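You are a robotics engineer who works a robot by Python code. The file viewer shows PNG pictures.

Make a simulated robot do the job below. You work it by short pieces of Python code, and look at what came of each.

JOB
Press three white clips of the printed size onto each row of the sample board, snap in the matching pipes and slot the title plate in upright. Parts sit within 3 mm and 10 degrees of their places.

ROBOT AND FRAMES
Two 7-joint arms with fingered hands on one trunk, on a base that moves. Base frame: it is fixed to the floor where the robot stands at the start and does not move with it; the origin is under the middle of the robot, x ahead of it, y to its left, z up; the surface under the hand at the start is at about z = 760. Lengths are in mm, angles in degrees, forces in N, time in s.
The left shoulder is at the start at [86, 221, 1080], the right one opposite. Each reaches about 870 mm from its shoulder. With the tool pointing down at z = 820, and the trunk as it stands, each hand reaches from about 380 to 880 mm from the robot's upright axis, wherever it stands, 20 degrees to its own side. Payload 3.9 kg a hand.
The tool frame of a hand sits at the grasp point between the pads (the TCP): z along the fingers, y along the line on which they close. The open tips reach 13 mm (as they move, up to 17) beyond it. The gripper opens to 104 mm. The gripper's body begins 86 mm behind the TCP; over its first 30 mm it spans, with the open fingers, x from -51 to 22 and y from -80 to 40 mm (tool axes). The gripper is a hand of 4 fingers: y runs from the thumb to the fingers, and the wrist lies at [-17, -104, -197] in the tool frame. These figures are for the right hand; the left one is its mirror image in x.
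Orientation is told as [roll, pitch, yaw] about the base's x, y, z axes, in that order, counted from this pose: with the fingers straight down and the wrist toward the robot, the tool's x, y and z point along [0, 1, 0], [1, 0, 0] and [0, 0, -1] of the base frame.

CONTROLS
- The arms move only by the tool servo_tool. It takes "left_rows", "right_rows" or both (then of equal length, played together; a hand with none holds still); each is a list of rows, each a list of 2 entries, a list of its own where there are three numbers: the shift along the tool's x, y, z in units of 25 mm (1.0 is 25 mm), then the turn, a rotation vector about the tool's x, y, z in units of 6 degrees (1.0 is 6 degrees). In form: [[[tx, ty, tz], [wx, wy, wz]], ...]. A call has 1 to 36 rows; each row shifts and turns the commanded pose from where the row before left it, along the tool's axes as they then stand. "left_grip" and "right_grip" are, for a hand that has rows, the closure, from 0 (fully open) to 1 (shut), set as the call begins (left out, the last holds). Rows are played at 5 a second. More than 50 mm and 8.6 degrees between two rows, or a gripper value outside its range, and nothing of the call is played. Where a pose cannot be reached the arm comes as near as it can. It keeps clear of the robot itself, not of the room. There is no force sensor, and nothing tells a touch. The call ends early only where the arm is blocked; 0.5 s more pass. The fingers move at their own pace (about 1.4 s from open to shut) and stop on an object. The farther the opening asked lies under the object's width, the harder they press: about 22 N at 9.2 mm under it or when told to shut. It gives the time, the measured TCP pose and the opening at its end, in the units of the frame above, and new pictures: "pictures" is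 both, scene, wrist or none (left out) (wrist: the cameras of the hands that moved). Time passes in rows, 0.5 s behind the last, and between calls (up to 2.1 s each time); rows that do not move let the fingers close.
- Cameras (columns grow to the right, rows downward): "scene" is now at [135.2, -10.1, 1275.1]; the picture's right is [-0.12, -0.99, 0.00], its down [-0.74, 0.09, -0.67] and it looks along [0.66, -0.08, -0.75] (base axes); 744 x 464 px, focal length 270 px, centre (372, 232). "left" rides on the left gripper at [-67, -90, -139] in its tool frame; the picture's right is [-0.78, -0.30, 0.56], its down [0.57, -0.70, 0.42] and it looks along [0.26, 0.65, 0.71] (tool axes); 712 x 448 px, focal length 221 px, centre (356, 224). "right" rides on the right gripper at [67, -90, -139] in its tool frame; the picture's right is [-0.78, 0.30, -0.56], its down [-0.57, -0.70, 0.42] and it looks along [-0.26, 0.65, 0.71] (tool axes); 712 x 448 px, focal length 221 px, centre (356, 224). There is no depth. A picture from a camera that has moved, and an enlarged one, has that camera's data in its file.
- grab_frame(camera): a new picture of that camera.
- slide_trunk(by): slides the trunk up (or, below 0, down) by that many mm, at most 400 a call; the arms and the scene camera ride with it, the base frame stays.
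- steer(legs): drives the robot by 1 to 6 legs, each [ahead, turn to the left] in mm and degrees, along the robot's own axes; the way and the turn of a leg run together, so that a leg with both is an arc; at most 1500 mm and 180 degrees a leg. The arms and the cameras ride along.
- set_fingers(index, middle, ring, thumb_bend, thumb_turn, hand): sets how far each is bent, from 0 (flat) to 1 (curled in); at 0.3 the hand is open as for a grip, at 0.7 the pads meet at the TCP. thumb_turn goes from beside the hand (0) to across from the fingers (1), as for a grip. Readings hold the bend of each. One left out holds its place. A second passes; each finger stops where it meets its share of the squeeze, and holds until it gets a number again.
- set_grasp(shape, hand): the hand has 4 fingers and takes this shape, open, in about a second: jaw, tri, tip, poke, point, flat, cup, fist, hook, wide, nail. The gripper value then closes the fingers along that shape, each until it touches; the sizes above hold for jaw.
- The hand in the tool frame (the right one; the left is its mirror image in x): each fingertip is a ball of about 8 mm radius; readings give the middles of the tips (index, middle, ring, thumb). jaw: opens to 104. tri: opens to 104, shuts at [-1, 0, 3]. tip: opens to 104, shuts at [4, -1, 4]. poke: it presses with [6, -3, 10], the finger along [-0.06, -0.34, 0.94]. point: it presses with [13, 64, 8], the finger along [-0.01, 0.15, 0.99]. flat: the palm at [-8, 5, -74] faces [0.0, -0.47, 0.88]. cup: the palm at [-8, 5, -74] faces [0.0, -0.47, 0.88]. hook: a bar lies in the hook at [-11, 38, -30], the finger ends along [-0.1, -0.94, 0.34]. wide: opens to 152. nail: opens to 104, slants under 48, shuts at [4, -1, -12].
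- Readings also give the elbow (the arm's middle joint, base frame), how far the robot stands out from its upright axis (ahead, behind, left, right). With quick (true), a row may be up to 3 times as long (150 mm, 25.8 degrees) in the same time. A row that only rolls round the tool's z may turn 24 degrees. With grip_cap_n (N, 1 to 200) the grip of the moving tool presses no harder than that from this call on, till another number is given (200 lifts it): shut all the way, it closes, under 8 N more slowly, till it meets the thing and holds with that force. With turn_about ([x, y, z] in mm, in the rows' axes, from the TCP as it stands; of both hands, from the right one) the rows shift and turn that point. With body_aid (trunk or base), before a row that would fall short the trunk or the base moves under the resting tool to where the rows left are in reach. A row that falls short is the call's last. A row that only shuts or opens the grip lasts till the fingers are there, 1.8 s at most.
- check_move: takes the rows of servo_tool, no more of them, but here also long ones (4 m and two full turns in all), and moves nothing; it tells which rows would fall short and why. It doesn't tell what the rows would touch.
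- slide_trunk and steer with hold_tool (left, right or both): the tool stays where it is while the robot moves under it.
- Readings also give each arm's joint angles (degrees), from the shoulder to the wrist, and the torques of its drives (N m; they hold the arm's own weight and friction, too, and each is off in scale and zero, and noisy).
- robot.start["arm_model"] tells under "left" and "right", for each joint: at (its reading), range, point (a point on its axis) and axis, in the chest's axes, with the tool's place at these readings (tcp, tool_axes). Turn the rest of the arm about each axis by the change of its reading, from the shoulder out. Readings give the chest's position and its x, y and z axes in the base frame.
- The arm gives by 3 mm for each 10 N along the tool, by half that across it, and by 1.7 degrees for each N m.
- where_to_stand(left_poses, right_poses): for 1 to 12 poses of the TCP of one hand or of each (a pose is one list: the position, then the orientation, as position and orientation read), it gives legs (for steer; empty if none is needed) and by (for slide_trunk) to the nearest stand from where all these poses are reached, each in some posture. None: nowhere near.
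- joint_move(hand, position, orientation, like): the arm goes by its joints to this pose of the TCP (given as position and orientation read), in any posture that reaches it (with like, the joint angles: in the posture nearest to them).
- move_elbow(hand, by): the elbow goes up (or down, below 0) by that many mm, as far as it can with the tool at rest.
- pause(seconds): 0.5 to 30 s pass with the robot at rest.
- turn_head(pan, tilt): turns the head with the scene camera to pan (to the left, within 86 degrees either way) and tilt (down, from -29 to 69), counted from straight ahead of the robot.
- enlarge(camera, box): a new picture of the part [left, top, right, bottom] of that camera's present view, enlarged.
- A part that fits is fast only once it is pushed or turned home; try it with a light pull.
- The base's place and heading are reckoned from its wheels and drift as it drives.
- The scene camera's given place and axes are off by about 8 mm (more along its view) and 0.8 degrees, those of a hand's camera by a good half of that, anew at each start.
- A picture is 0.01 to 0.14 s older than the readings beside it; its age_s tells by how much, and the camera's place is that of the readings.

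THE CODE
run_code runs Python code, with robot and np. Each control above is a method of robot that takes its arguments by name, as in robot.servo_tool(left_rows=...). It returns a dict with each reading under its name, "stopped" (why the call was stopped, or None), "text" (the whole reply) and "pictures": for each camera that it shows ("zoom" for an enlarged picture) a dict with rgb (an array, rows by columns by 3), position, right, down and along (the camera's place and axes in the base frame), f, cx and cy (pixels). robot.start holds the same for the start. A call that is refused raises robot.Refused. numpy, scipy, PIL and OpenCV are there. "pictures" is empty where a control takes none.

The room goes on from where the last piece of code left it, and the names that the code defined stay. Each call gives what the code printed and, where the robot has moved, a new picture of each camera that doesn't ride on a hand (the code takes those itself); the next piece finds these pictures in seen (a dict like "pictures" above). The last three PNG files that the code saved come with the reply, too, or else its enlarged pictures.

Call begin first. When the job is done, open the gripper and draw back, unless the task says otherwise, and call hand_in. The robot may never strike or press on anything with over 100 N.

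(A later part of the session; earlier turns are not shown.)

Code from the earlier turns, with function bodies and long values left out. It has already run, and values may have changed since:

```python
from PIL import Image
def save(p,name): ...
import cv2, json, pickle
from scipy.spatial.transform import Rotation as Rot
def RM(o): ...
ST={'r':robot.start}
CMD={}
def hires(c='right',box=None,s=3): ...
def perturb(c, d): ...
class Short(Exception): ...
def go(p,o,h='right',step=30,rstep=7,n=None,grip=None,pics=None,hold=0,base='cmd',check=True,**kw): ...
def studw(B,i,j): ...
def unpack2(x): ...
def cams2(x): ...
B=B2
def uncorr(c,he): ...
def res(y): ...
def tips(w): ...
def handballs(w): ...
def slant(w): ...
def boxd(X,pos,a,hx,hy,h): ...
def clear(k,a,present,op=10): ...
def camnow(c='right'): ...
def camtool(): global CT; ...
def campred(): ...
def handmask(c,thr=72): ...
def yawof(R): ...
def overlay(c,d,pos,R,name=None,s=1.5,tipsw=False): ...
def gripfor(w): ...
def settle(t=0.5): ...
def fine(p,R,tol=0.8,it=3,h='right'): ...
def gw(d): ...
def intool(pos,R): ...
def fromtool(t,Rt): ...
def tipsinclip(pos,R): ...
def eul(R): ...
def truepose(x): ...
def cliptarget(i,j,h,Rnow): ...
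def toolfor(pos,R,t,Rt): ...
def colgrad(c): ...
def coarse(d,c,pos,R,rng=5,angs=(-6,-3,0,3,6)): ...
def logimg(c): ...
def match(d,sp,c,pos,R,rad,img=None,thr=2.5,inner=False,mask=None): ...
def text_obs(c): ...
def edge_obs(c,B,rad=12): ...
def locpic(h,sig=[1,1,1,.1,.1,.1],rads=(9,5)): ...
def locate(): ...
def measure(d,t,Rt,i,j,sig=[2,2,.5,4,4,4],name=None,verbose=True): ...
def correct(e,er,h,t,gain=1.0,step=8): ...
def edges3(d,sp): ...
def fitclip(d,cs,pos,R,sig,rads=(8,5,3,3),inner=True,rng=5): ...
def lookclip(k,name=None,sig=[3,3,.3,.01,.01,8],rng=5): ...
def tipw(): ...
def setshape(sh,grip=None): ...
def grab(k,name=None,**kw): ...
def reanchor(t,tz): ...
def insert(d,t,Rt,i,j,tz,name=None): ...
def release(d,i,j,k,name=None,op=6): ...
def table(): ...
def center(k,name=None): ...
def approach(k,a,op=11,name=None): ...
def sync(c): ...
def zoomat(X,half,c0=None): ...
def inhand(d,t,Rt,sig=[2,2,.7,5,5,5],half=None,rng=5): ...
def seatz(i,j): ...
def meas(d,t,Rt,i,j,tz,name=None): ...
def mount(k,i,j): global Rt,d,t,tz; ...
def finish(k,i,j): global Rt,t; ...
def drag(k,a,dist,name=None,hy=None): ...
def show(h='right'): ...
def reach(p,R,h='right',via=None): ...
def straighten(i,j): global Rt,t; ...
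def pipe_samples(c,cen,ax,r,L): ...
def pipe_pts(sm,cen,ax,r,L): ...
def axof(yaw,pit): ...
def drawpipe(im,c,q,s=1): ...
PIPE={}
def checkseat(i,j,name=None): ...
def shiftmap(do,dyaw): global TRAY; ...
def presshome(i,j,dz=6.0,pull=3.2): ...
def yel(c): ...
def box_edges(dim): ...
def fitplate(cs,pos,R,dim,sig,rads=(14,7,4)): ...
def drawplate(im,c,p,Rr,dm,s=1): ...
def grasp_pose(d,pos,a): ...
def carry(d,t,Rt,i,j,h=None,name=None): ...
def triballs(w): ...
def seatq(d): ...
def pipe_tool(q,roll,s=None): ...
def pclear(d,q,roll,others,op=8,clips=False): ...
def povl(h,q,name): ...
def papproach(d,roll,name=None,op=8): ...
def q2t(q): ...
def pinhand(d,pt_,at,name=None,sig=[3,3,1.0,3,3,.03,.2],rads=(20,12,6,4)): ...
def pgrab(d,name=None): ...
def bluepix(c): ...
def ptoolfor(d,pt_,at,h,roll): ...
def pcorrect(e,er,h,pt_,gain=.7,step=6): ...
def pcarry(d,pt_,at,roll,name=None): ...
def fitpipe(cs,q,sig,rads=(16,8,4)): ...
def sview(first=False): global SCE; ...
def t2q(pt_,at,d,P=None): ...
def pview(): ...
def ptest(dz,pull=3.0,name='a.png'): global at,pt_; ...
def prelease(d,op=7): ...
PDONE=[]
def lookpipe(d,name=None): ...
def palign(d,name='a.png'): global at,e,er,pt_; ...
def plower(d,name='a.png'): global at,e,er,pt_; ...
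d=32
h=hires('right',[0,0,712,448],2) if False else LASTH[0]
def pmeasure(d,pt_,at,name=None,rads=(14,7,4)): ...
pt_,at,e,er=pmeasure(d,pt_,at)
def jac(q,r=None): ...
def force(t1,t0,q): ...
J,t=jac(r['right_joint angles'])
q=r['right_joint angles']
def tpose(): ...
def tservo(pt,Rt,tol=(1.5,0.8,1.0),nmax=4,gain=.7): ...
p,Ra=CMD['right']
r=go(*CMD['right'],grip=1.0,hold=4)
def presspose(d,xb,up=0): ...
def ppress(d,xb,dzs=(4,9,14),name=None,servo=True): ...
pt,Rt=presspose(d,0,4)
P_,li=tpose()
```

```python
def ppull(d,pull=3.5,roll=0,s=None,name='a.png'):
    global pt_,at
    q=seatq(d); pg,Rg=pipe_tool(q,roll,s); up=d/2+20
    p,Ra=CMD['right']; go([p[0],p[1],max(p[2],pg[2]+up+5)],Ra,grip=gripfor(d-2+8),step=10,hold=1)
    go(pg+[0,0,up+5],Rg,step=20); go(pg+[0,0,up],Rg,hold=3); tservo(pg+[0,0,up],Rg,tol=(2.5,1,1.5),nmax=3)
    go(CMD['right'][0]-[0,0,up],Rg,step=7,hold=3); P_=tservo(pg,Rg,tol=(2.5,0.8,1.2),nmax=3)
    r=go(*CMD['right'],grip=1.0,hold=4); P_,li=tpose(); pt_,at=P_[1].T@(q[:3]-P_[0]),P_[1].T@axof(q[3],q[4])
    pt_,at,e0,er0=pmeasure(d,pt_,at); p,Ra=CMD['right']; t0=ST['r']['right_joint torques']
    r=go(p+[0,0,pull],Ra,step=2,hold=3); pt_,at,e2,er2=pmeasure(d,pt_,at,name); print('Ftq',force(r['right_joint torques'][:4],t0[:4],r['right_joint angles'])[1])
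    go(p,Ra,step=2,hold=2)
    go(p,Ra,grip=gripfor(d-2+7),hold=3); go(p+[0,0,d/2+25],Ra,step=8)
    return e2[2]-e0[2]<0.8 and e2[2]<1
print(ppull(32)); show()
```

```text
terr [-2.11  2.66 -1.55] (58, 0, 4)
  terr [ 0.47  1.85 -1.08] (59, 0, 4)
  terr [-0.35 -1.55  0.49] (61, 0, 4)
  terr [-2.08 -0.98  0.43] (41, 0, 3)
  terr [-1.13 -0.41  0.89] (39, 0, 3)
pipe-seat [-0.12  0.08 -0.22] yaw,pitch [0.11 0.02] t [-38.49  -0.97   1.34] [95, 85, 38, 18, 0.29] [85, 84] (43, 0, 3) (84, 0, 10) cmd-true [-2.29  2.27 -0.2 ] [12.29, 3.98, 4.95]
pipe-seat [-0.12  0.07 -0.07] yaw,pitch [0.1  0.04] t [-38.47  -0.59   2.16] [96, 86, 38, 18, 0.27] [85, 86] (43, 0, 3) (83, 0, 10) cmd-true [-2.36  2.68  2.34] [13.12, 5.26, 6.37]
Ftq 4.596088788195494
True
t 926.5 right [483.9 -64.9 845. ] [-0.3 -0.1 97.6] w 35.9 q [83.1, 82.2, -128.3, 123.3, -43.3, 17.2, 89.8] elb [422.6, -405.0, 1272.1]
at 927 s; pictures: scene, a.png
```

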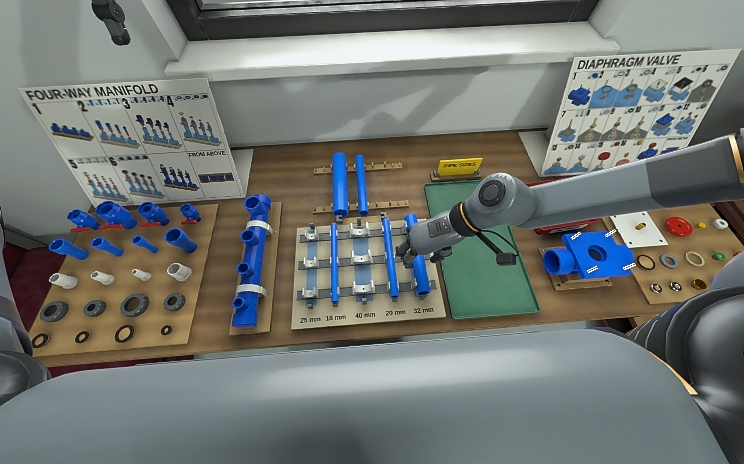

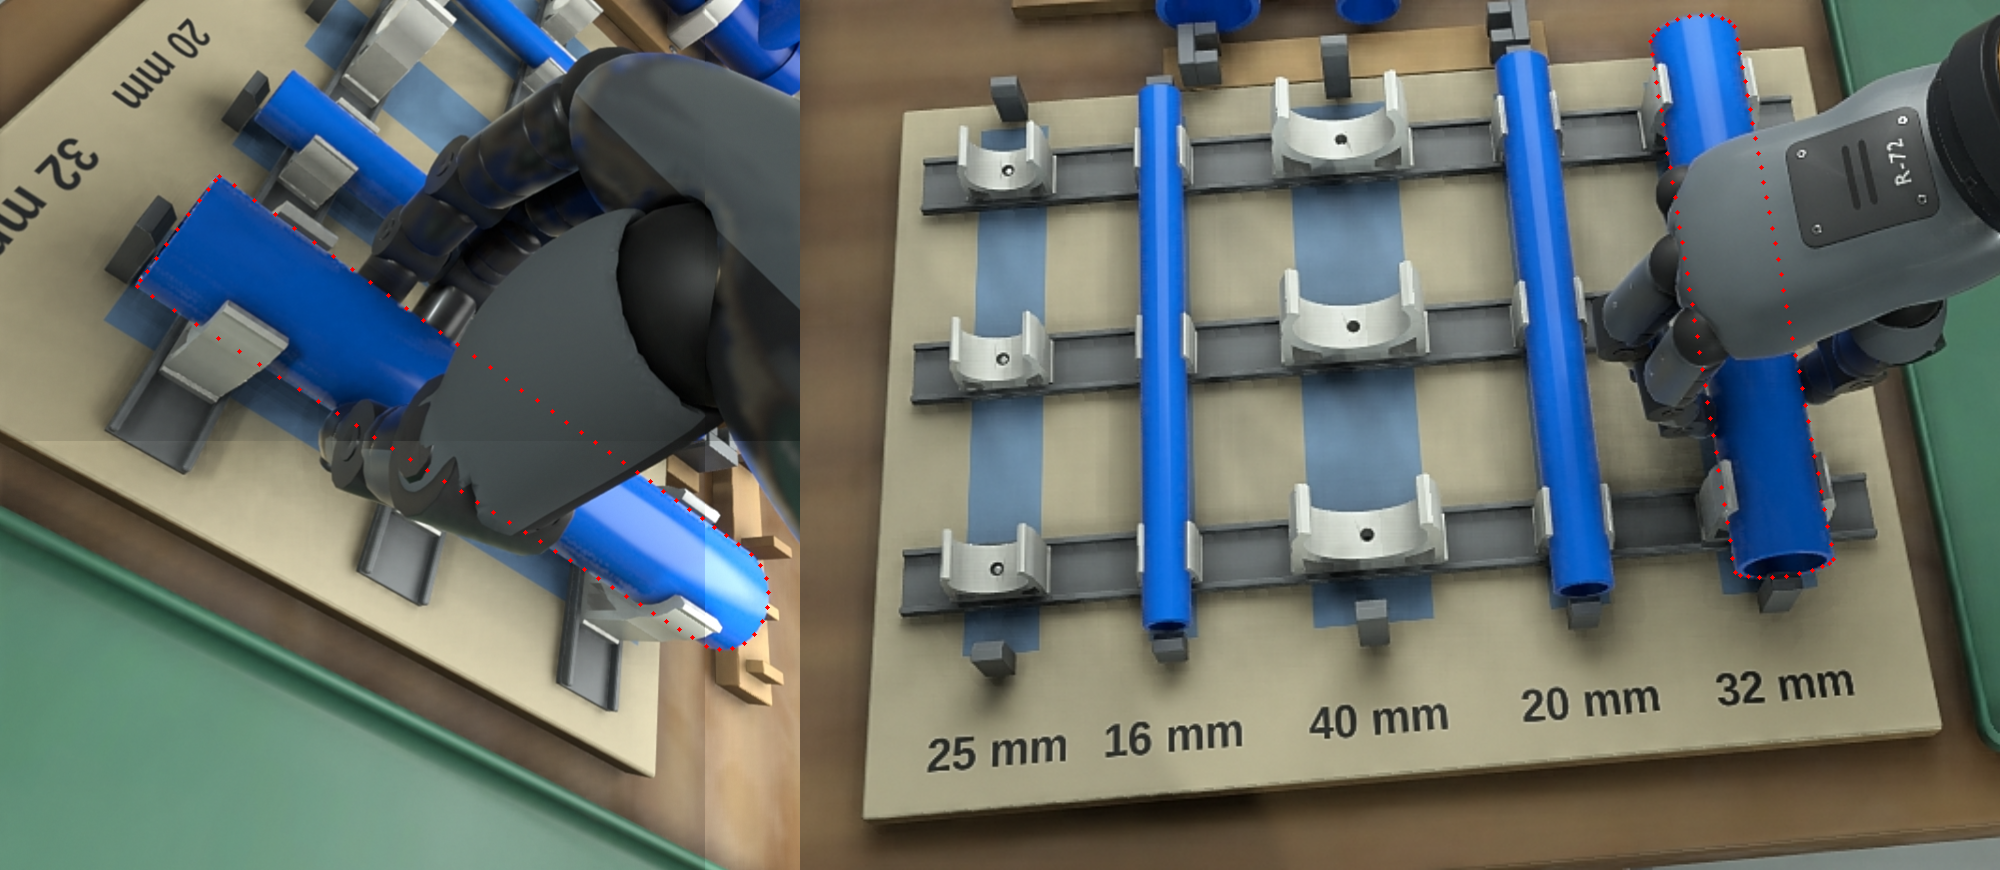

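```python
go([CMD['right'][0][0],CMD['right'][0][1],885],CMD['right'][1]); PIPE.pop(32); PDONE.append(32)
d=40
for roll in (-8,-4,0,4): print(roll, pclear(d,PIPE[d],roll,{k:PIPE[k] for k in PIPE if k!=d}), pclear(d,seatq(d),roll,{k:seatq(k) for k in PDONE},clips=True))
ok=papproach(40,-4,'a.png'); print(ok); show()
```

```text
-8 (11.6, 25) (11.9, (1, 2))
-4 (9.5, 25) (12.0, (1, 2))
0 (7.1, 25) (12.0, (1, 2))
4 (4.5, 25) (12.0, (1, 2))
pipe 40 [731.68 150.52 792.37   7.34   0.05] {'n': 57, 'inl': 55, 'ends': 20, 'near': 9, 'med': 0.25}
  err [-0.88  3.64 -0.06]
pipe 40 [730.17 149.39 791.69   7.45  -0.01] {'n': 57, 'inl': 55, 'ends': 19, 'near': 8, 'med': 0.21}
  err [-0.4  -0.02  1.47]
pipe 40 [732.54 150.32 792.03   7.37   0.04] {'n': 54, 'inl': 44, 'ends': 17, 'near': 6, 'med': 0.22}
  err [ 0.69 -0.46 -1.64] 44.1
pipe 40 [731.57 149.05 791.74   7.25  -0.01] {'n': 51, 'inl': 47, 'ends': 21, 'near': 10, 'med': 0.24}
  err [-1.26  0.58  0.17] 44.1
True
t 934.5 right [695.1 145.  794.2] [ 0.1  4.2 97.5] w 44.1 q [78.9, 26.1, -112.7, 56.3, -28.1, 37.1, 98.6] elb [537.4, -173.3, 1169.5]
at 935 s; pictures: scene, a.png
```

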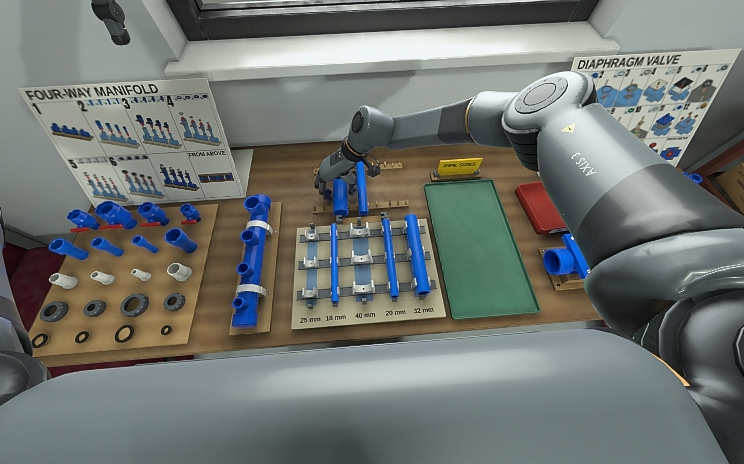

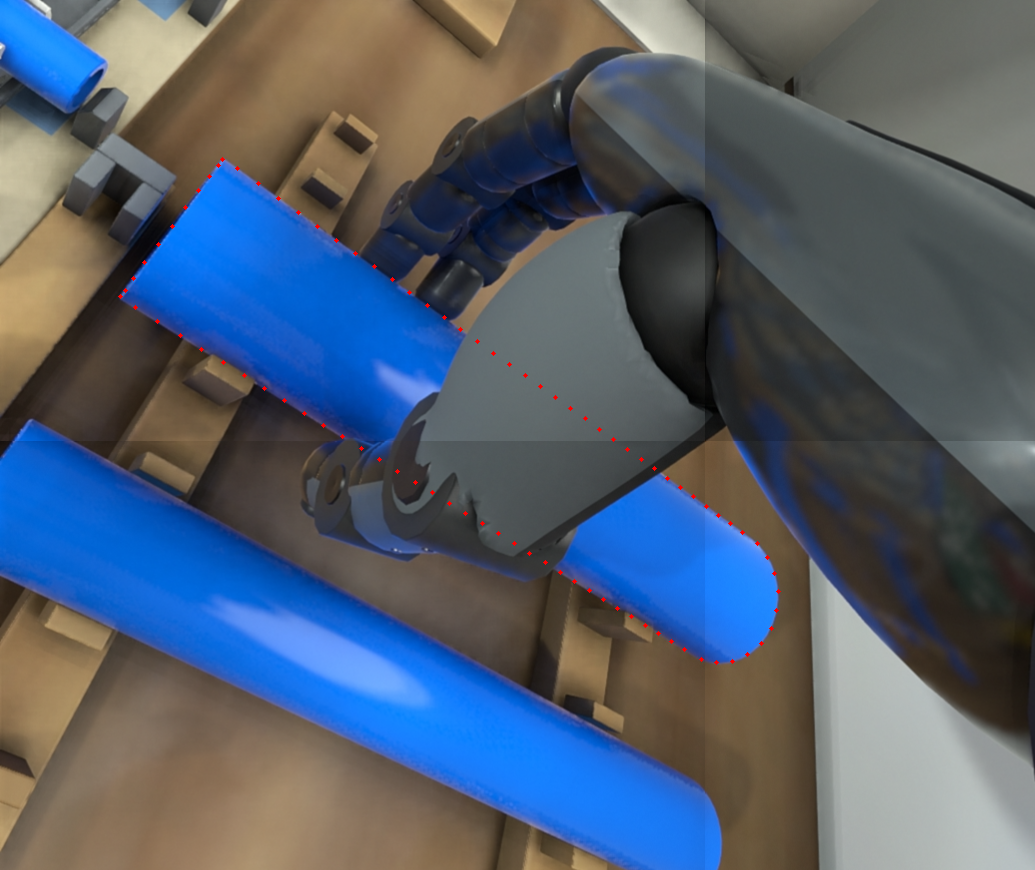

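```python
go(CMD['right'][0]+B['R'][:,0]*4,CMD['right'][1],n=1,hold=3); lookpipe(d,None)
pt_,at,info=pgrab(d,'b.png'); show()
```

```text
pipe 40 [731.77 151.06 792.84   7.35   0.12] {'n': 55, 'inl': 50, 'ends': 20, 'near': 9, 'med': 0.21}
w 31.2 [[8.4, 23.7, 4.3], [-11.7, 23.9, 3.9], [-30.0, -6.0, -63.3], [0.2, -25.0, 3.2]]
closed [-33.66  -1.15   2.71] [-1. -0.  0.] [732.35 149.64 792.75   7.53  -0.23] {'n': 53, 'inl': 49, 'ends': 20, 'near': 9, 'med': 0.16}
lifted [-33.4   -1.86   3.6 ] [-1.   -0.01  0.03] [730.67 149.49 830.1    6.71  -1.62] {'n': 54, 'inl': 54, 'ends': 21, 'near': 10, 'med': 0.15} 30.2
t 939.6 right [697.3 147.2 833.6] [ 0.1  4.2 97.6] w 30.2 q [83.6, 29.4, -112.6, 61.1, -28.8, 38.3, 102.0] elb [539.6, -182.5, 1200.1]
at 940 s; pictures: scene, b.png
```

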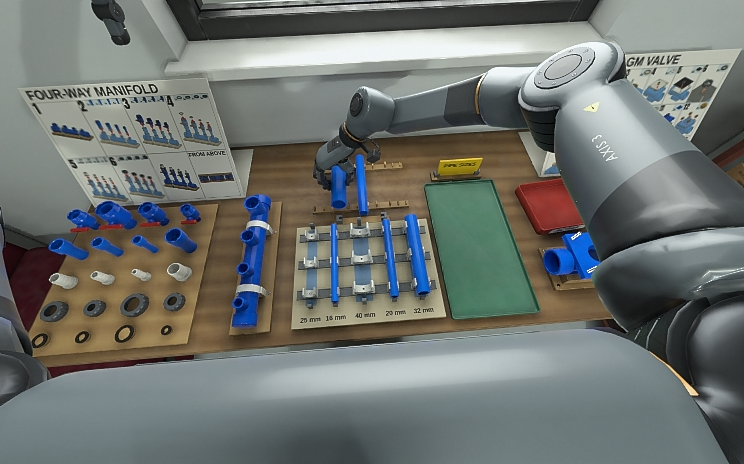

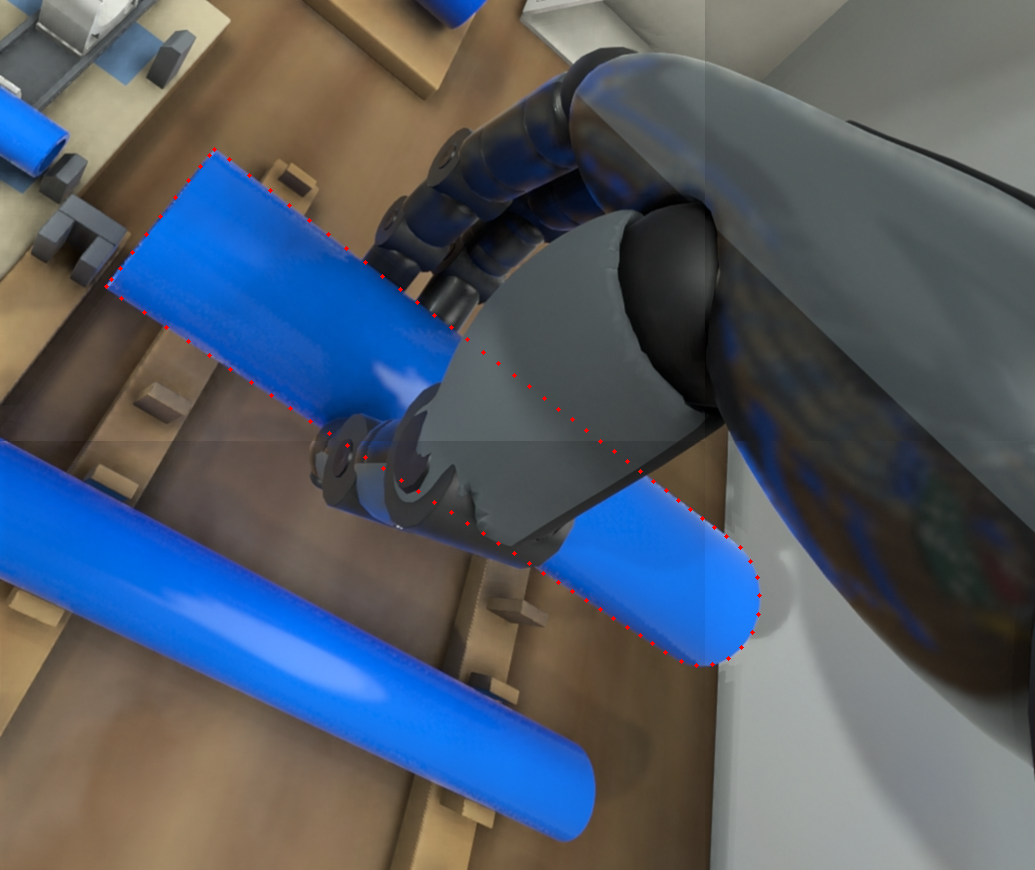

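```python
pt_,at,e,er=pcarry(d,pt_,at,0,'a.png'); print(palign(d)); show()
```

```text
every row is in reach
t 945.1 right [472.9  69.4 859.4] [-1.7  0.2 98.3] w 30.1 q [98.6, 52.8, -131.1, 120.2, -47.8, 2.9, 120.5] elb [514.6, -276.3, 1295.8]
pipe-seat [ 1.32 -0.11 47.01] yaw,pitch [0.33 0.04] t [-33.73  -1.47   3.99] [87, 76, 23, 15, 0.42] [76, 76] (44, 0, 6) (73, 0, 10) cmd-true [-2.09  3.51 -1.22] [14.94, 3.61, 5.76]
pipe-seat [ 1.41  0.81 42.62] yaw,pitch [ 1.74 -1.9 ] t [-34.73  -0.54   1.72] [87, 74, 25, 17, 0.53] [74, 74] (45, 0, 6) (66, 0, 10) cmd-true [-2.41  3.77 -0.71] [14.46, 2.64, 5.67]
pipe-seat [ 0.06 -0.63 40.15] yaw,pitch [-0.76 -0.91] t [-34.03  -1.58   2.11] [92, 76, 25, 17, 0.62] [76, 76] (44, 0, 6) (65, 0, 10) cmd-true [-2.58  3.7  -0.62] [15.06, 3.7, 5.61]
pipe-seat [-0.5  -0.52 40.22] yaw,pitch [-0.78 -0.54] t [-33.99  -1.62   1.99] [93, 76, 23, 15, 0.61] [76, 75] (44, 0, 6) (64, 0, 10) cmd-true [-2.12  3.71  0.01] [14.11, 2.77, 5.42]
pipe-seat [-0.13 -0.12 41.2 ] yaw,pitch [-0.22 -0.22] t [-34.09  -1.64   1.91] [90, 79, 25, 17, 0.55] [79, 79] (43, 0, 6) (65, 0, 10) cmd-true [-2.08  3.63 -0.23] [14.59, 2.94, 5.43]
True
t 949.0 right [471.5  70.  850.9] [-3.6  0.  97.7] w 29.8 q [99.2, 50.8, -133.5, 120.6, -48.4, -1.7, 120.9] elb [520.4, -266.7, 1296.0]
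at 949 s; pictures: scene, a.png
```

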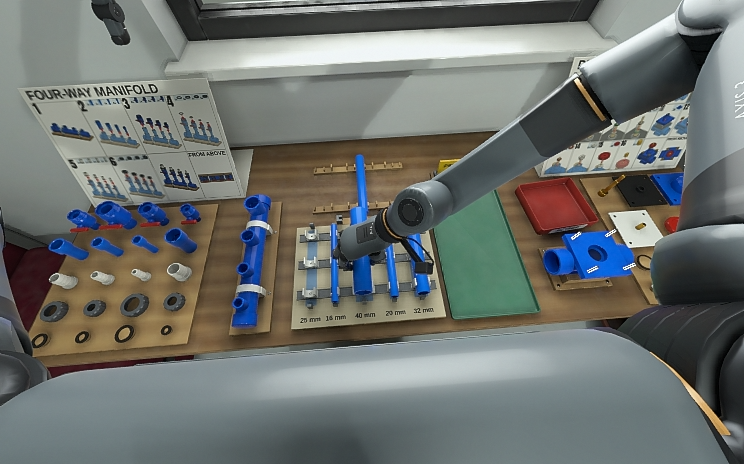

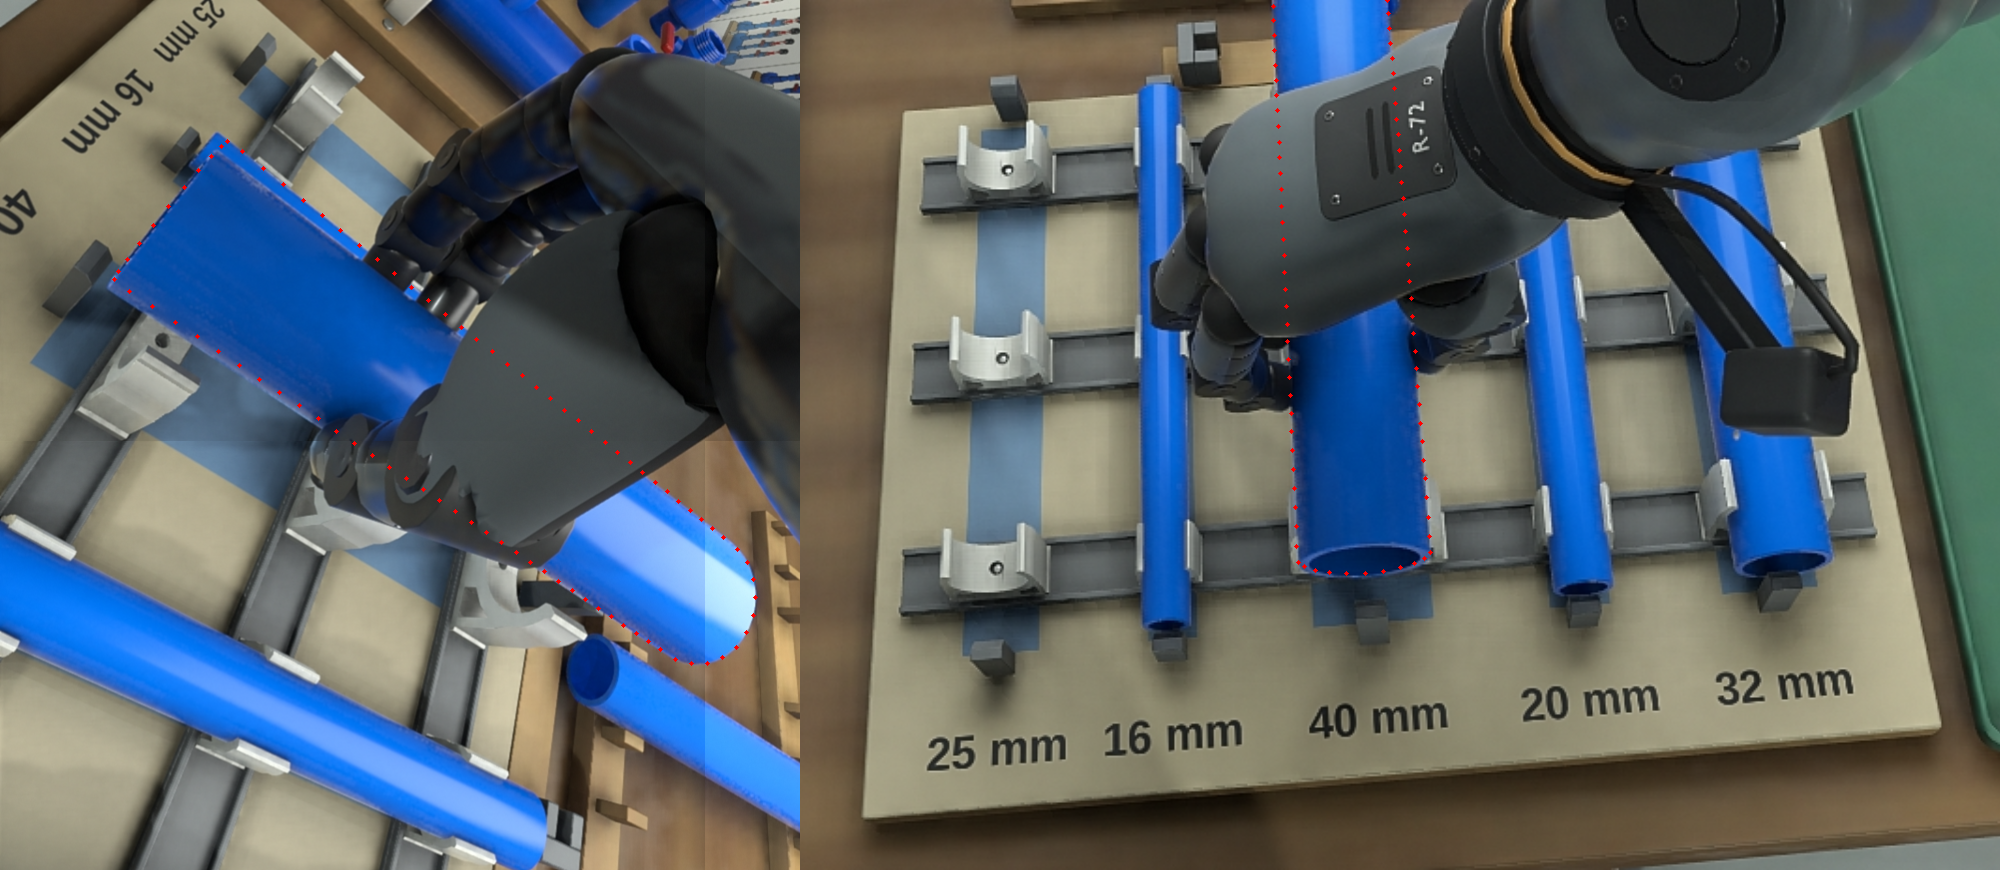

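```python
pcorrect(e,er*[1,0],31,pt_,gain=.55,step=3)
a0=np.array([-1,-0.015,0.03]);a0/=np.linalg.norm(a0)
pt_,at,e,er=pmeasure(d,np.array([-33.7,-1.5,3.9]),a0,'a.png',rads=(5,4,3)); print(at)
```

```text
pipe-seat [ 0.31  1.25 28.83] yaw,pitch [0.17 1.47] t [-33.82  -1.32   4.27] [84, 71, 22, 14, 0.34] [69, 71] (40, 0, 5) (65, 0, 10) cmd-true [-2.44  2.53 -0.45] [15.06, 3.25, 5.41]
[-1.   -0.    0.04]
at 951 s; pictures: scene, a.png
```

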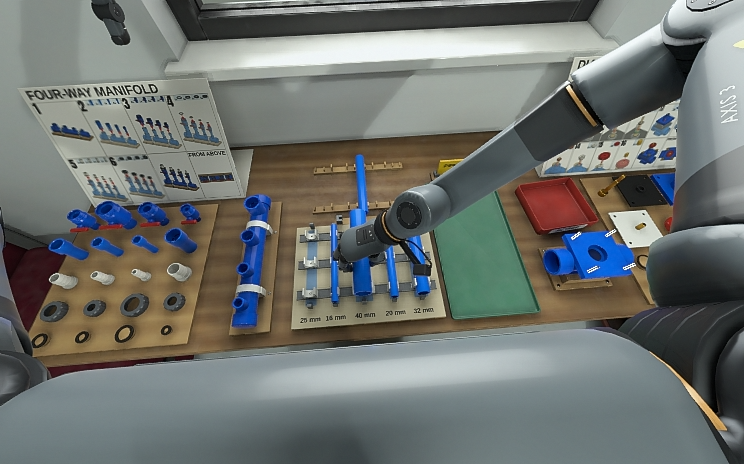

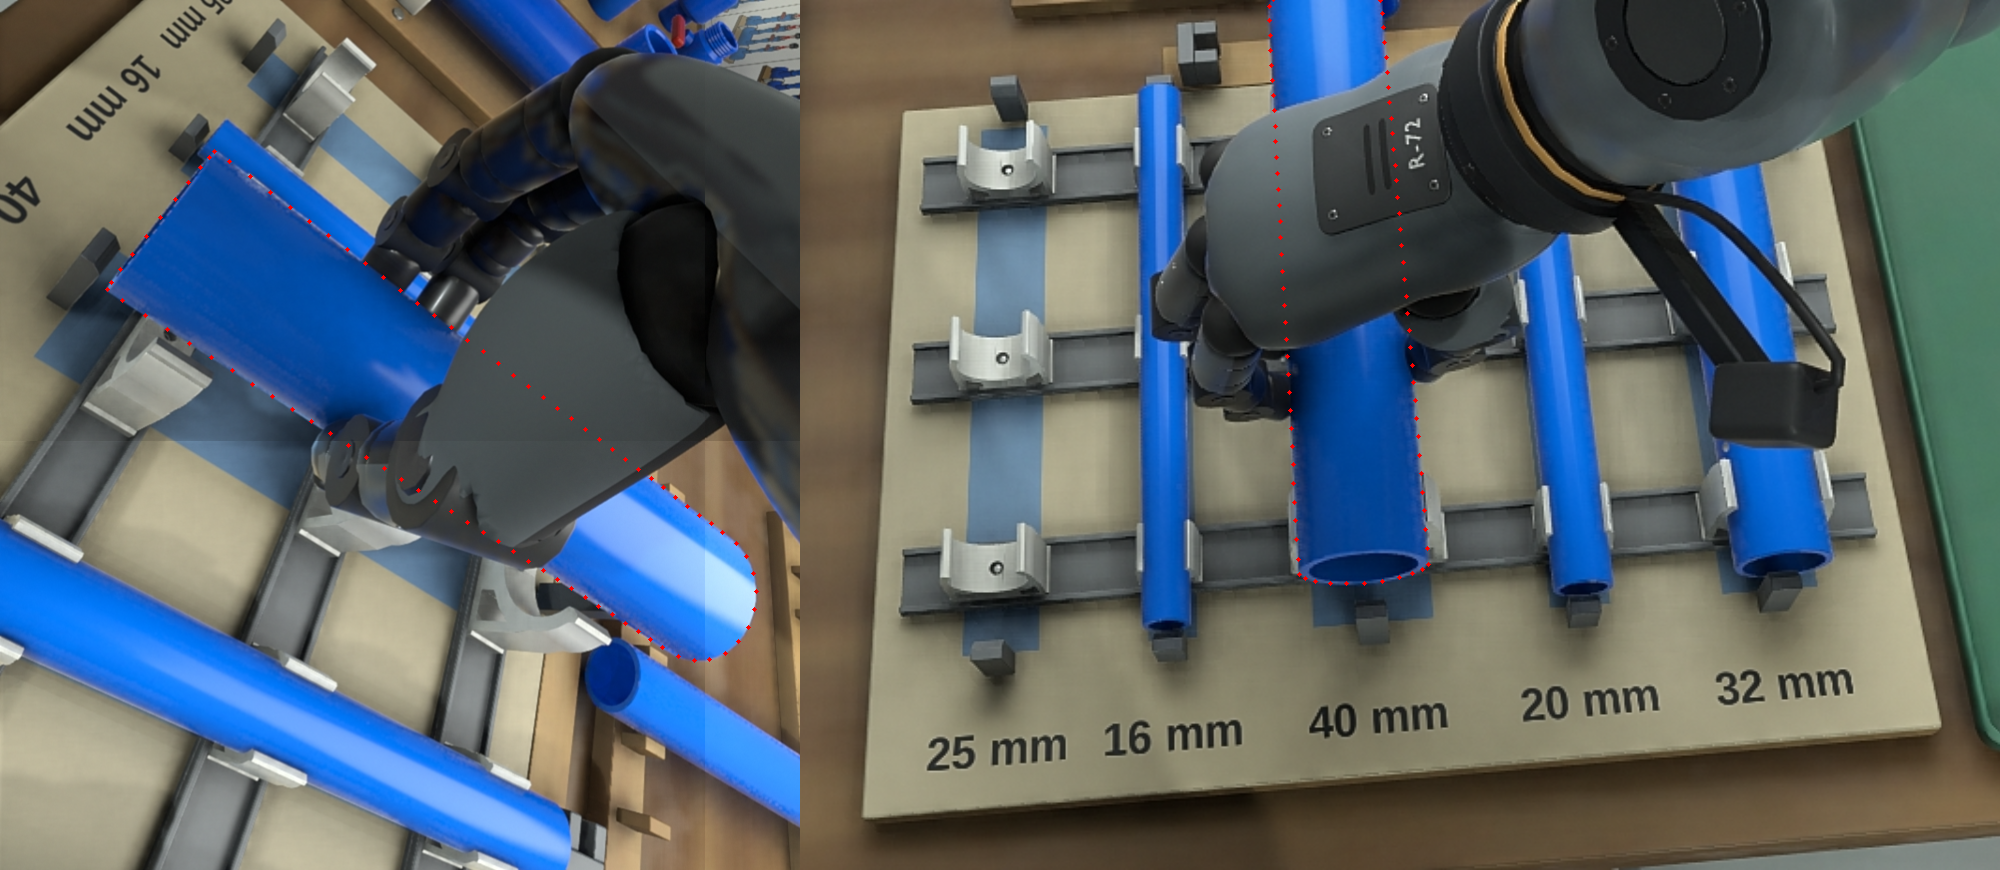

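```python
def pmeasure_t(d,pt_,at,name=None):
    h=pview(); x,hc,li=locate(); P_=truepose(x); s=seatq(d); sc,sli=sview(); hh=perturb(h,x)
    qw,info=fitpipe([hh,sc],t2q(pt_,at,d,P_),[1.5,1.5,1.5,1.5,1.5,.03,.2],rads=(6,4,3))
    pt_,at=P_[1].T@(qw[:3]-P_[0]),P_[1].T@axof(qw[3],qw[4])
    e=(qw[:3]-s[:3])@B['R']; er=np.array([qw[3]-s[3],qw[4]]); print('pipe-seat',e,'yaw,pitch',er,'t',pt_,list(info.values()),li[:3],sli[:3],'cmd-true',CMD['right'][0]-P_[0],ST['r']['right_joint torques'][:3])
    if name:
        a=hh['rgb'].copy(); drawpipe(a,hh,qw); b=cv2.resize(np.asarray(sc['rgb']),None,fx=1.875,fy=1.875); drawpipe(b,sc,qw,1.875)
        Image.fromarray(np.hstack([a[:870,:800],b[:870,100:1300]])).save(name)
    return pt_,at,e,er
for h in (28,20,12,6,0.7):
    pcorrect(e,er,h,pt_,gain=.65,step=3); pt_,at,e,er=pmeasure_t(d,pt_,at,'a.png')
    if e[2]>h+2.5 or abs(er[1])>2.5 or abs(e[0])>1.8: print('stop'); break
show()
```

```text
pipe-seat [ 0.11  0.36 27.95] yaw,pitch [0.19 0.92] t [-33.8   -1.32   4.31] [87, 73, 23, 15, 0.33] (40, 0, 5) (64, 0, 10) cmd-true [-2.46  2.67 -0.22] [15.18, 2.69, 5.42]
pipe-seat [ 0.27 -0.21 20.6 ] yaw,pitch [0.17 0.43] t [-33.8   -1.3    4.33] [86, 76, 25, 17, 0.37] (41, 0, 5) (66, 0, 10) cmd-true [-2.74  3.04 -0.79] [15.35, 2.93, 5.57]
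pipe-seat [ 0.13 -0.03 11.34] yaw,pitch [ 0.16 -0.29] t [-33.82  -1.23   4.27] [91, 81, 29, 16, 0.35] (40, 0, 5) (65, 0, 10) cmd-true [-2.78  3.16 -0.26] [14.79, 3.11, 5.55]
pipe-seat [-0.47  0.16  6.  ] yaw,pitch [ 0.22 -0.42] t [-33.94  -1.31   4.16] [97, 72, 30, 14, 0.44] (39, 0, 5) (65, 0, 10) cmd-true [-2.14  3.05 -0.27] [15.33, 3.41, 5.55]
pipe-seat [ 0.71 -0.01  0.7 ] yaw,pitch [ 0.28 -0.08] t [-34.53  -1.25   4.39] [90, 65, 33, 18, 0.54] (43, 0, 4) (64, 0, 10) cmd-true [-2.42  3.23 -0.39] [15.05, 2.84, 5.64]
t 956.2 right [472.5  68.1 813.7] [-2.2 -0.1 97.6] w 29.7 q [91.0, 48.9, -130.8, 115.2, -48.8, -1.2, 117.9] elb [521.4, -271.4, 1257.7]
at 956 s; pictures: scene, a.png
```

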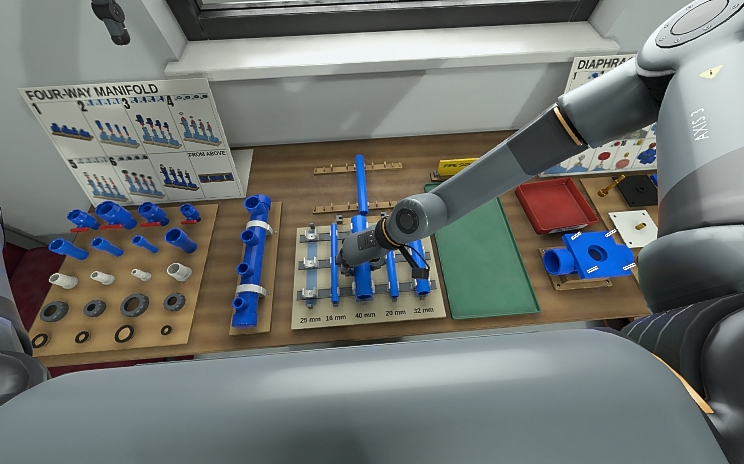

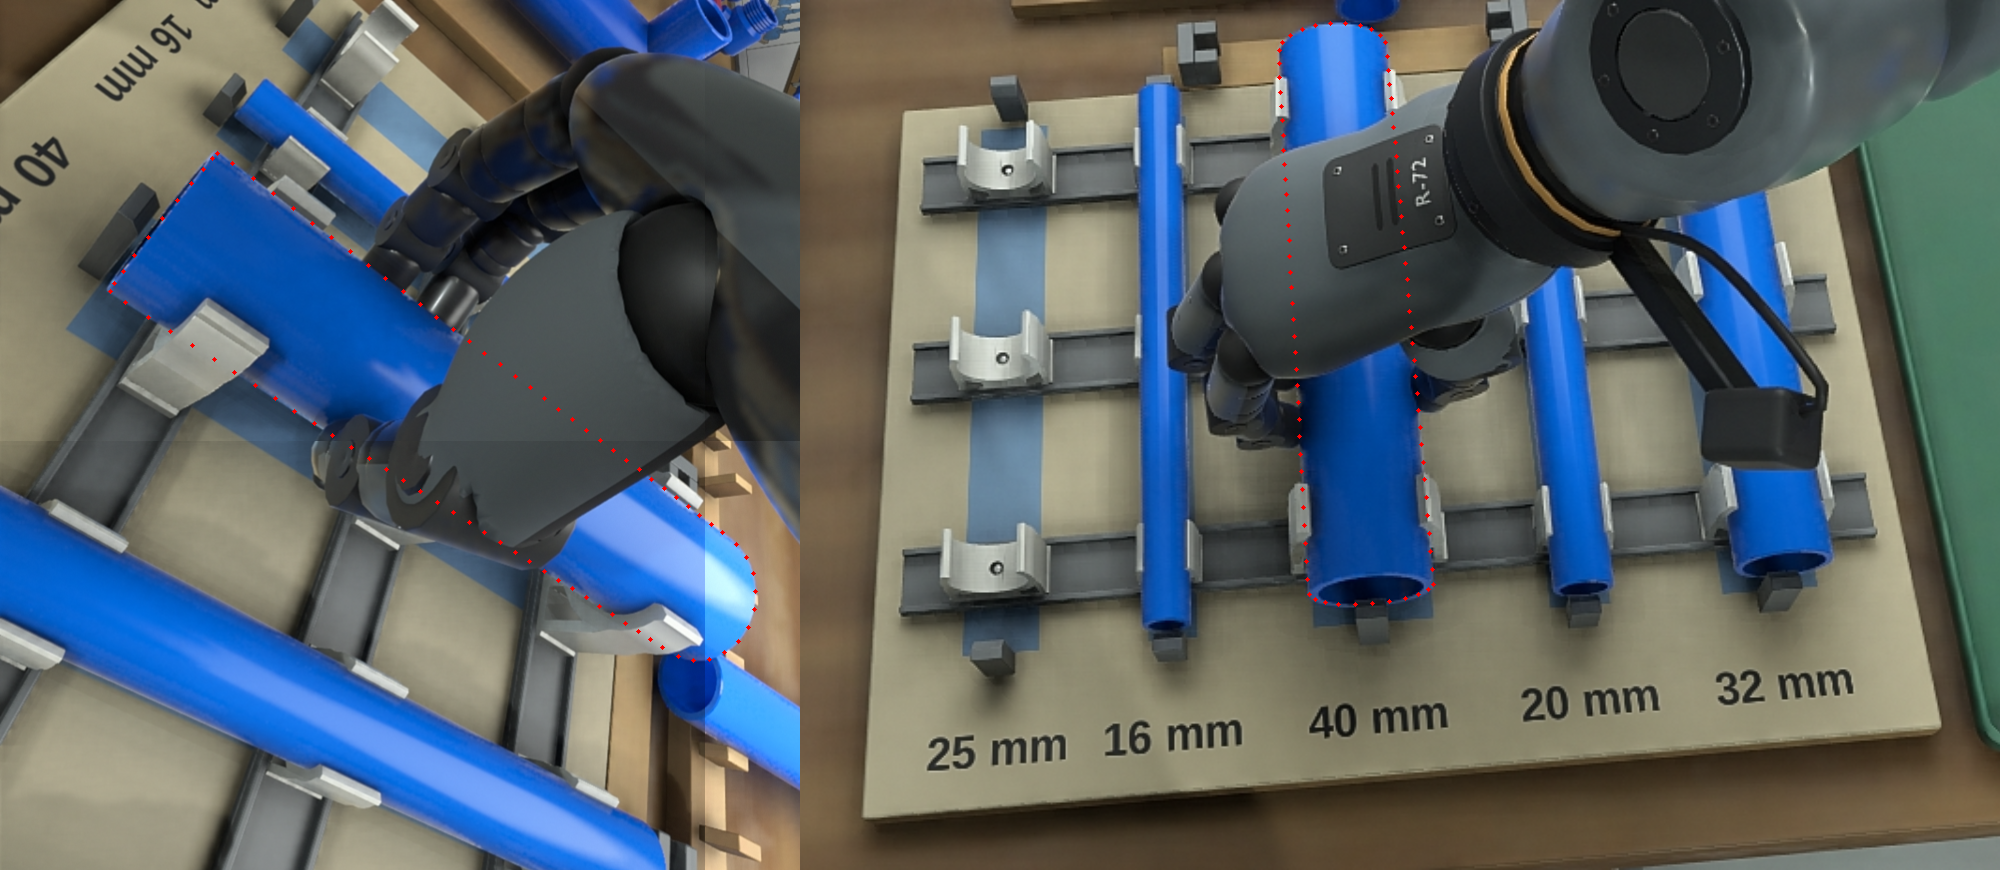

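```python
p,Ra=CMD['right']; go(p-[0,0,2.5]-B['R'][:,0]*.4,Ra,step=2,hold=2); pt_,at,e,er=pmeasure_t(d,pt_,at)
def topress(d,xb):
    p,Ra=CMD['right']; pt,Rt=presspose(d,xb,4)
    go(pt+[0,0,10],Rt,step=15,hold=1); P_,li=tpose(); go(CMD['right'][0]+(pt-P_[0])*[.7,.8,1],Rt,step=6,hold=3)
p,Ra=CMD['right']
go(p,Ra,grip=gripfor(d-2+7),hold=3); go(p+[0,0,d/2+27],Ra,step=8)
r=go(*CMD['right'],grip=1.0,hold=4); print(r['right_fingertips'])
topress(40,0); ppress(40,0,dzs=(5,10,16),name='a.png'); show()
```

```text
pipe-seat [ 0.31  0.24 -0.01] yaw,pitch [0.11 0.02] t [-34.64  -1.18   4.3 ] [89, 71, 35, 19, 0.5] (43, 0, 4) (63, 0, 10) cmd-true [-2.3   3.04 -2.02] [13.4, 3.0, 5.04]
[[6.8, 5.9, 4.3], [-10.7, 0.9, 2.7], [-29.8, -7.3, -62.2], [0.0, -2.0, 0.8]]
  terr [-1.88 -0.29  0.36] (59, 0, 3)
 dz 5 tcp-contact [ 0.6  1.9 -2.5] defl 2.5 F~ 8 Ftq -5.5 [[7.1, 4.4, 3.7], [-10.7, 0.9, 2.7], [-30.2, -3.8, -64.5], [-0.1, -3.1, 2.7]]
 dz 10 tcp-contact [ 0.7  1.7 -1.8] defl 8.2 F~ 27 Ftq -16.6 [[6.8, 4.4, 2.5], [-11.0, 1.2, 2.0], [-30.2, -3.8, -64.5], [-1.4, -3.3, 2.2]]
 dz 16 tcp-contact [ 0.6  2.2 -2. ] defl 14.0 F~ 47 Ftq -27.4 [[6.8, 4.4, 2.5], [-11.0, -0.3, 1.9], [-30.2, -3.8, -64.5], [-1.4, -3.3, 2.2]]
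t 970.9 right [503.1  71.9 848.6] [ 0.   0.  97.2] w 0.1 q [91.1, 54.2, -124.3, 113.2, -45.9, 9.8, 116.4] elb [513.7, -288.6, 1267.2]
at 971 s; pictures: scene, a.png
```

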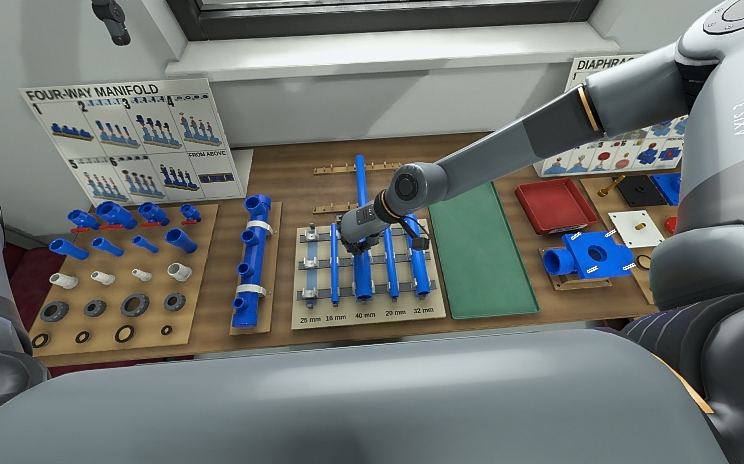

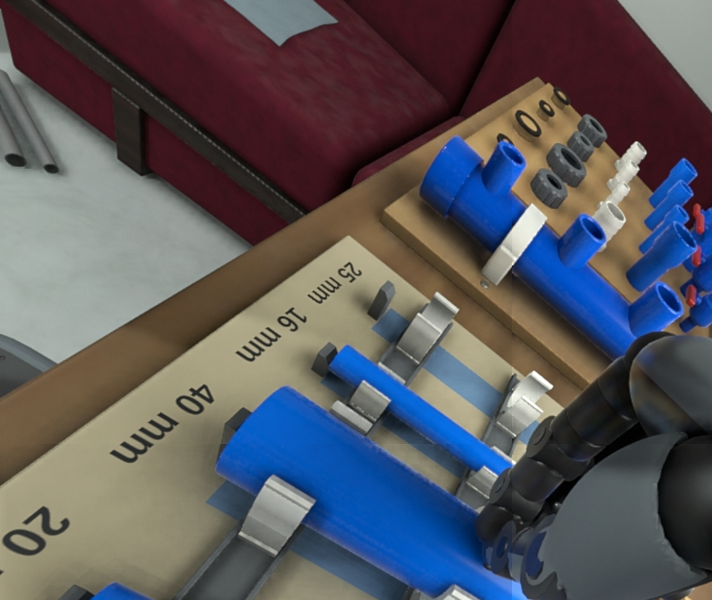

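```python
pm_old=pmeasure; pmeasure=lambda d,pt_,at,name=None,rads=None: pmeasure_t(d,pt_,at,name)
print(ppull(40)); show(); pmeasure=pm_old
```

```text
terr [-0.81  4.38 -0.99] (60, 0, 6)
  terr [-1.21  0.68  0.33] (56, 0, 6)
  terr [-1.06 -1.58  0.93] (41, 0, 5)
  terr [-1.33  0.33  0.53] (40, 0, 5)
pipe-seat [-0.03  0.16  0.03] yaw,pitch [0.08 0.05] t [-37.8    0.37   1.41] [87, 68, 31, 15, 0.45] (41, 0, 5) (64, 0, 10) cmd-true [-1.87  2.96  0.77] [15.84, 3.66, 6.85]
pipe-seat [0.3  0.05 3.91] yaw,pitch [-0.   -2.02] t [-37.6    0.14   2.41] [97, 76, 30, 13, 0.47] (37, 0, 5) (64, 0, 10) cmd-true [-2.38  2.75 -0.61] [14.29, 3.71, 5.86]
Ftq -4.008748337833658
False
t 985.4 right [468.1  66.3 856.6] [ 0.   0.  97.3] w 44.7 q [97.1, 53.6, -130.9, 120.5, -45.6, 3.2, 118.5] elb [513.2, -283.9, 1291.2]
at 985 s; pictures: scene, a.png
```

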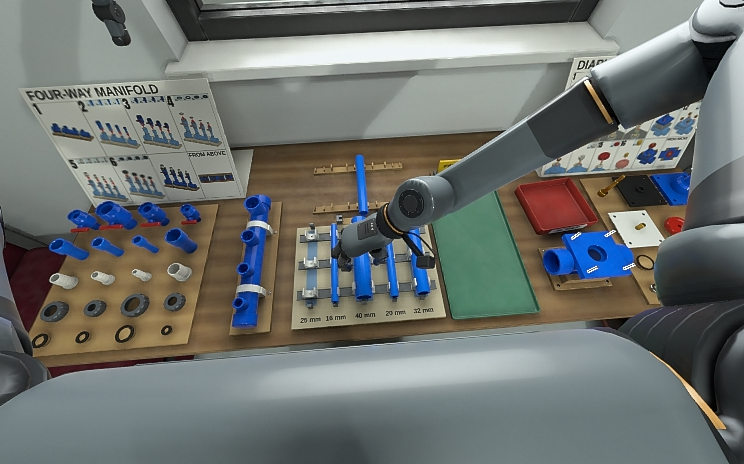

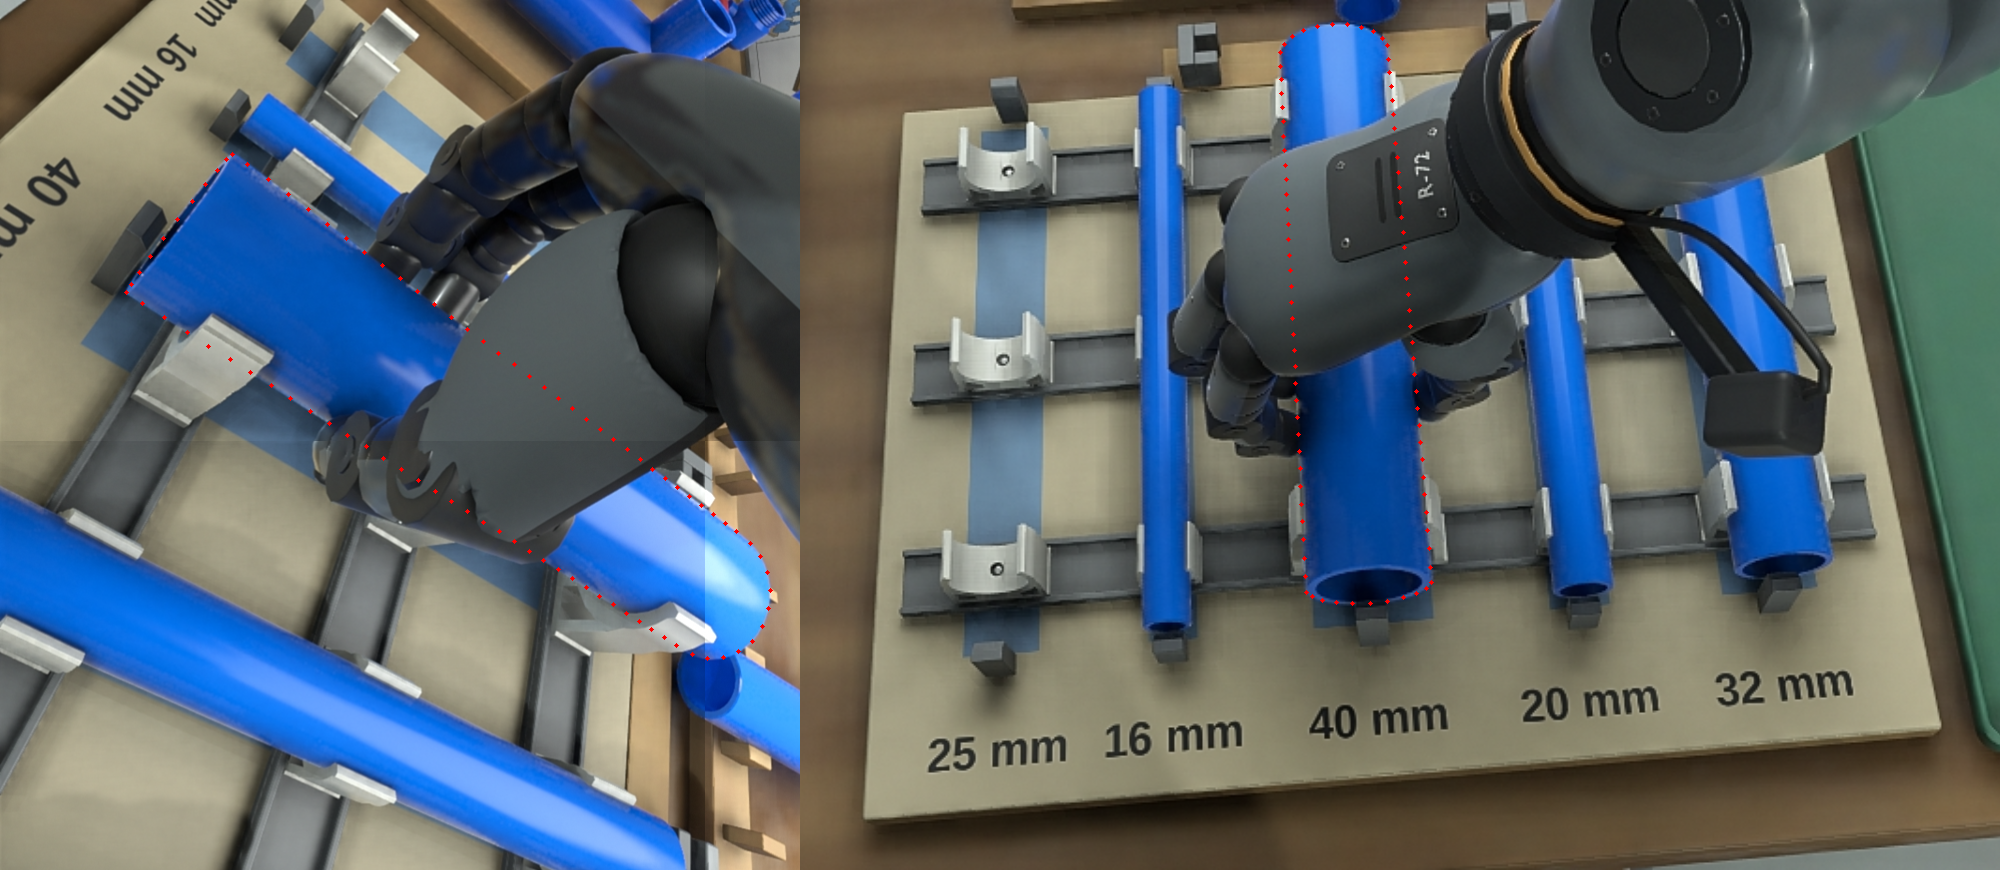

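```python
def pcheck(d,name=None):
    sc,sli=sview(); x,hc,li=locate(); hh=perturb(pview(),x); s=seatq(d); qw,info=fitpipe([hh,sc],s,[1.5,1.5,1.5,1.5,1.5,.03,.2],rads=(6,4,3))
    print(d,'pipe-seat',(qw[:3]-s[:3])@B['R'],qw[3:5]-s[3:5],info)
r=go(*CMD['right'],grip=1.0,hold=4); print(r['right_fingertips']); pcheck(40)
topress(40,0); ppress(40,0,dzs=(8,15,20),name='a.png'); pcheck(40); show()
```

```text
[[6.6, 3.7, 3.8], [-10.8, 0.5, 2.5], [-30.7, -7.6, -60.8], [-1.3, -4.5, 1.6]]
40 pipe-seat [-0.47  0.03 -0.74] [0.04 0.03] {'n': 85, 'inl': 68, 'ends': 31, 'near': 15, 'med': 0.45}
  terr [-0.89  0.42 -1.07] (59, 0, 3)
 dz 8 tcp-contact [-0.1  0.   0.6] defl 8.6 F~ 29 Ftq -13.2 [[7.5, 2.4, 3.2], [-10.8, 0.5, 2.5], [-29.7, -3.8, -65.0], [-1.3, -4.5, 1.6]]
 dz 15 tcp-contact [ 0.5  2.7 -2.1] defl 12.9 F~ 43 Ftq -26.6 [[6.9, 0.6, 3.4], [-10.7, -0.1, 1.5], [-29.7, -3.8, -65.0], [-1.9, -5.2, 2.5]]
 dz 20 tcp-contact [-1.4  2.3 -1.9] defl 18.1 F~ 60 Ftq -37.0 [[6.9, 0.0, 1.8], [-10.7, -0.1, 1.5], [-29.7, -3.8, -65.0], [-2.2, -6.2, 2.2]]
40 pipe-seat [-0.15  0.19 -0.18] [0.06 0.08] {'n': 75, 'inl': 63, 'ends': 19, 'near': 12, 'med': 0.44}
t 996.1 right [504.4  70.8 849.5] [ 0.1  0.  97.3] w 0.1 q [90.5, 54.8, -123.4, 113.1, -47.7, 10.6, 117.8] elb [511.0, -293.5, 1265.0]
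at 996 s; pictures: scene, a.png
```

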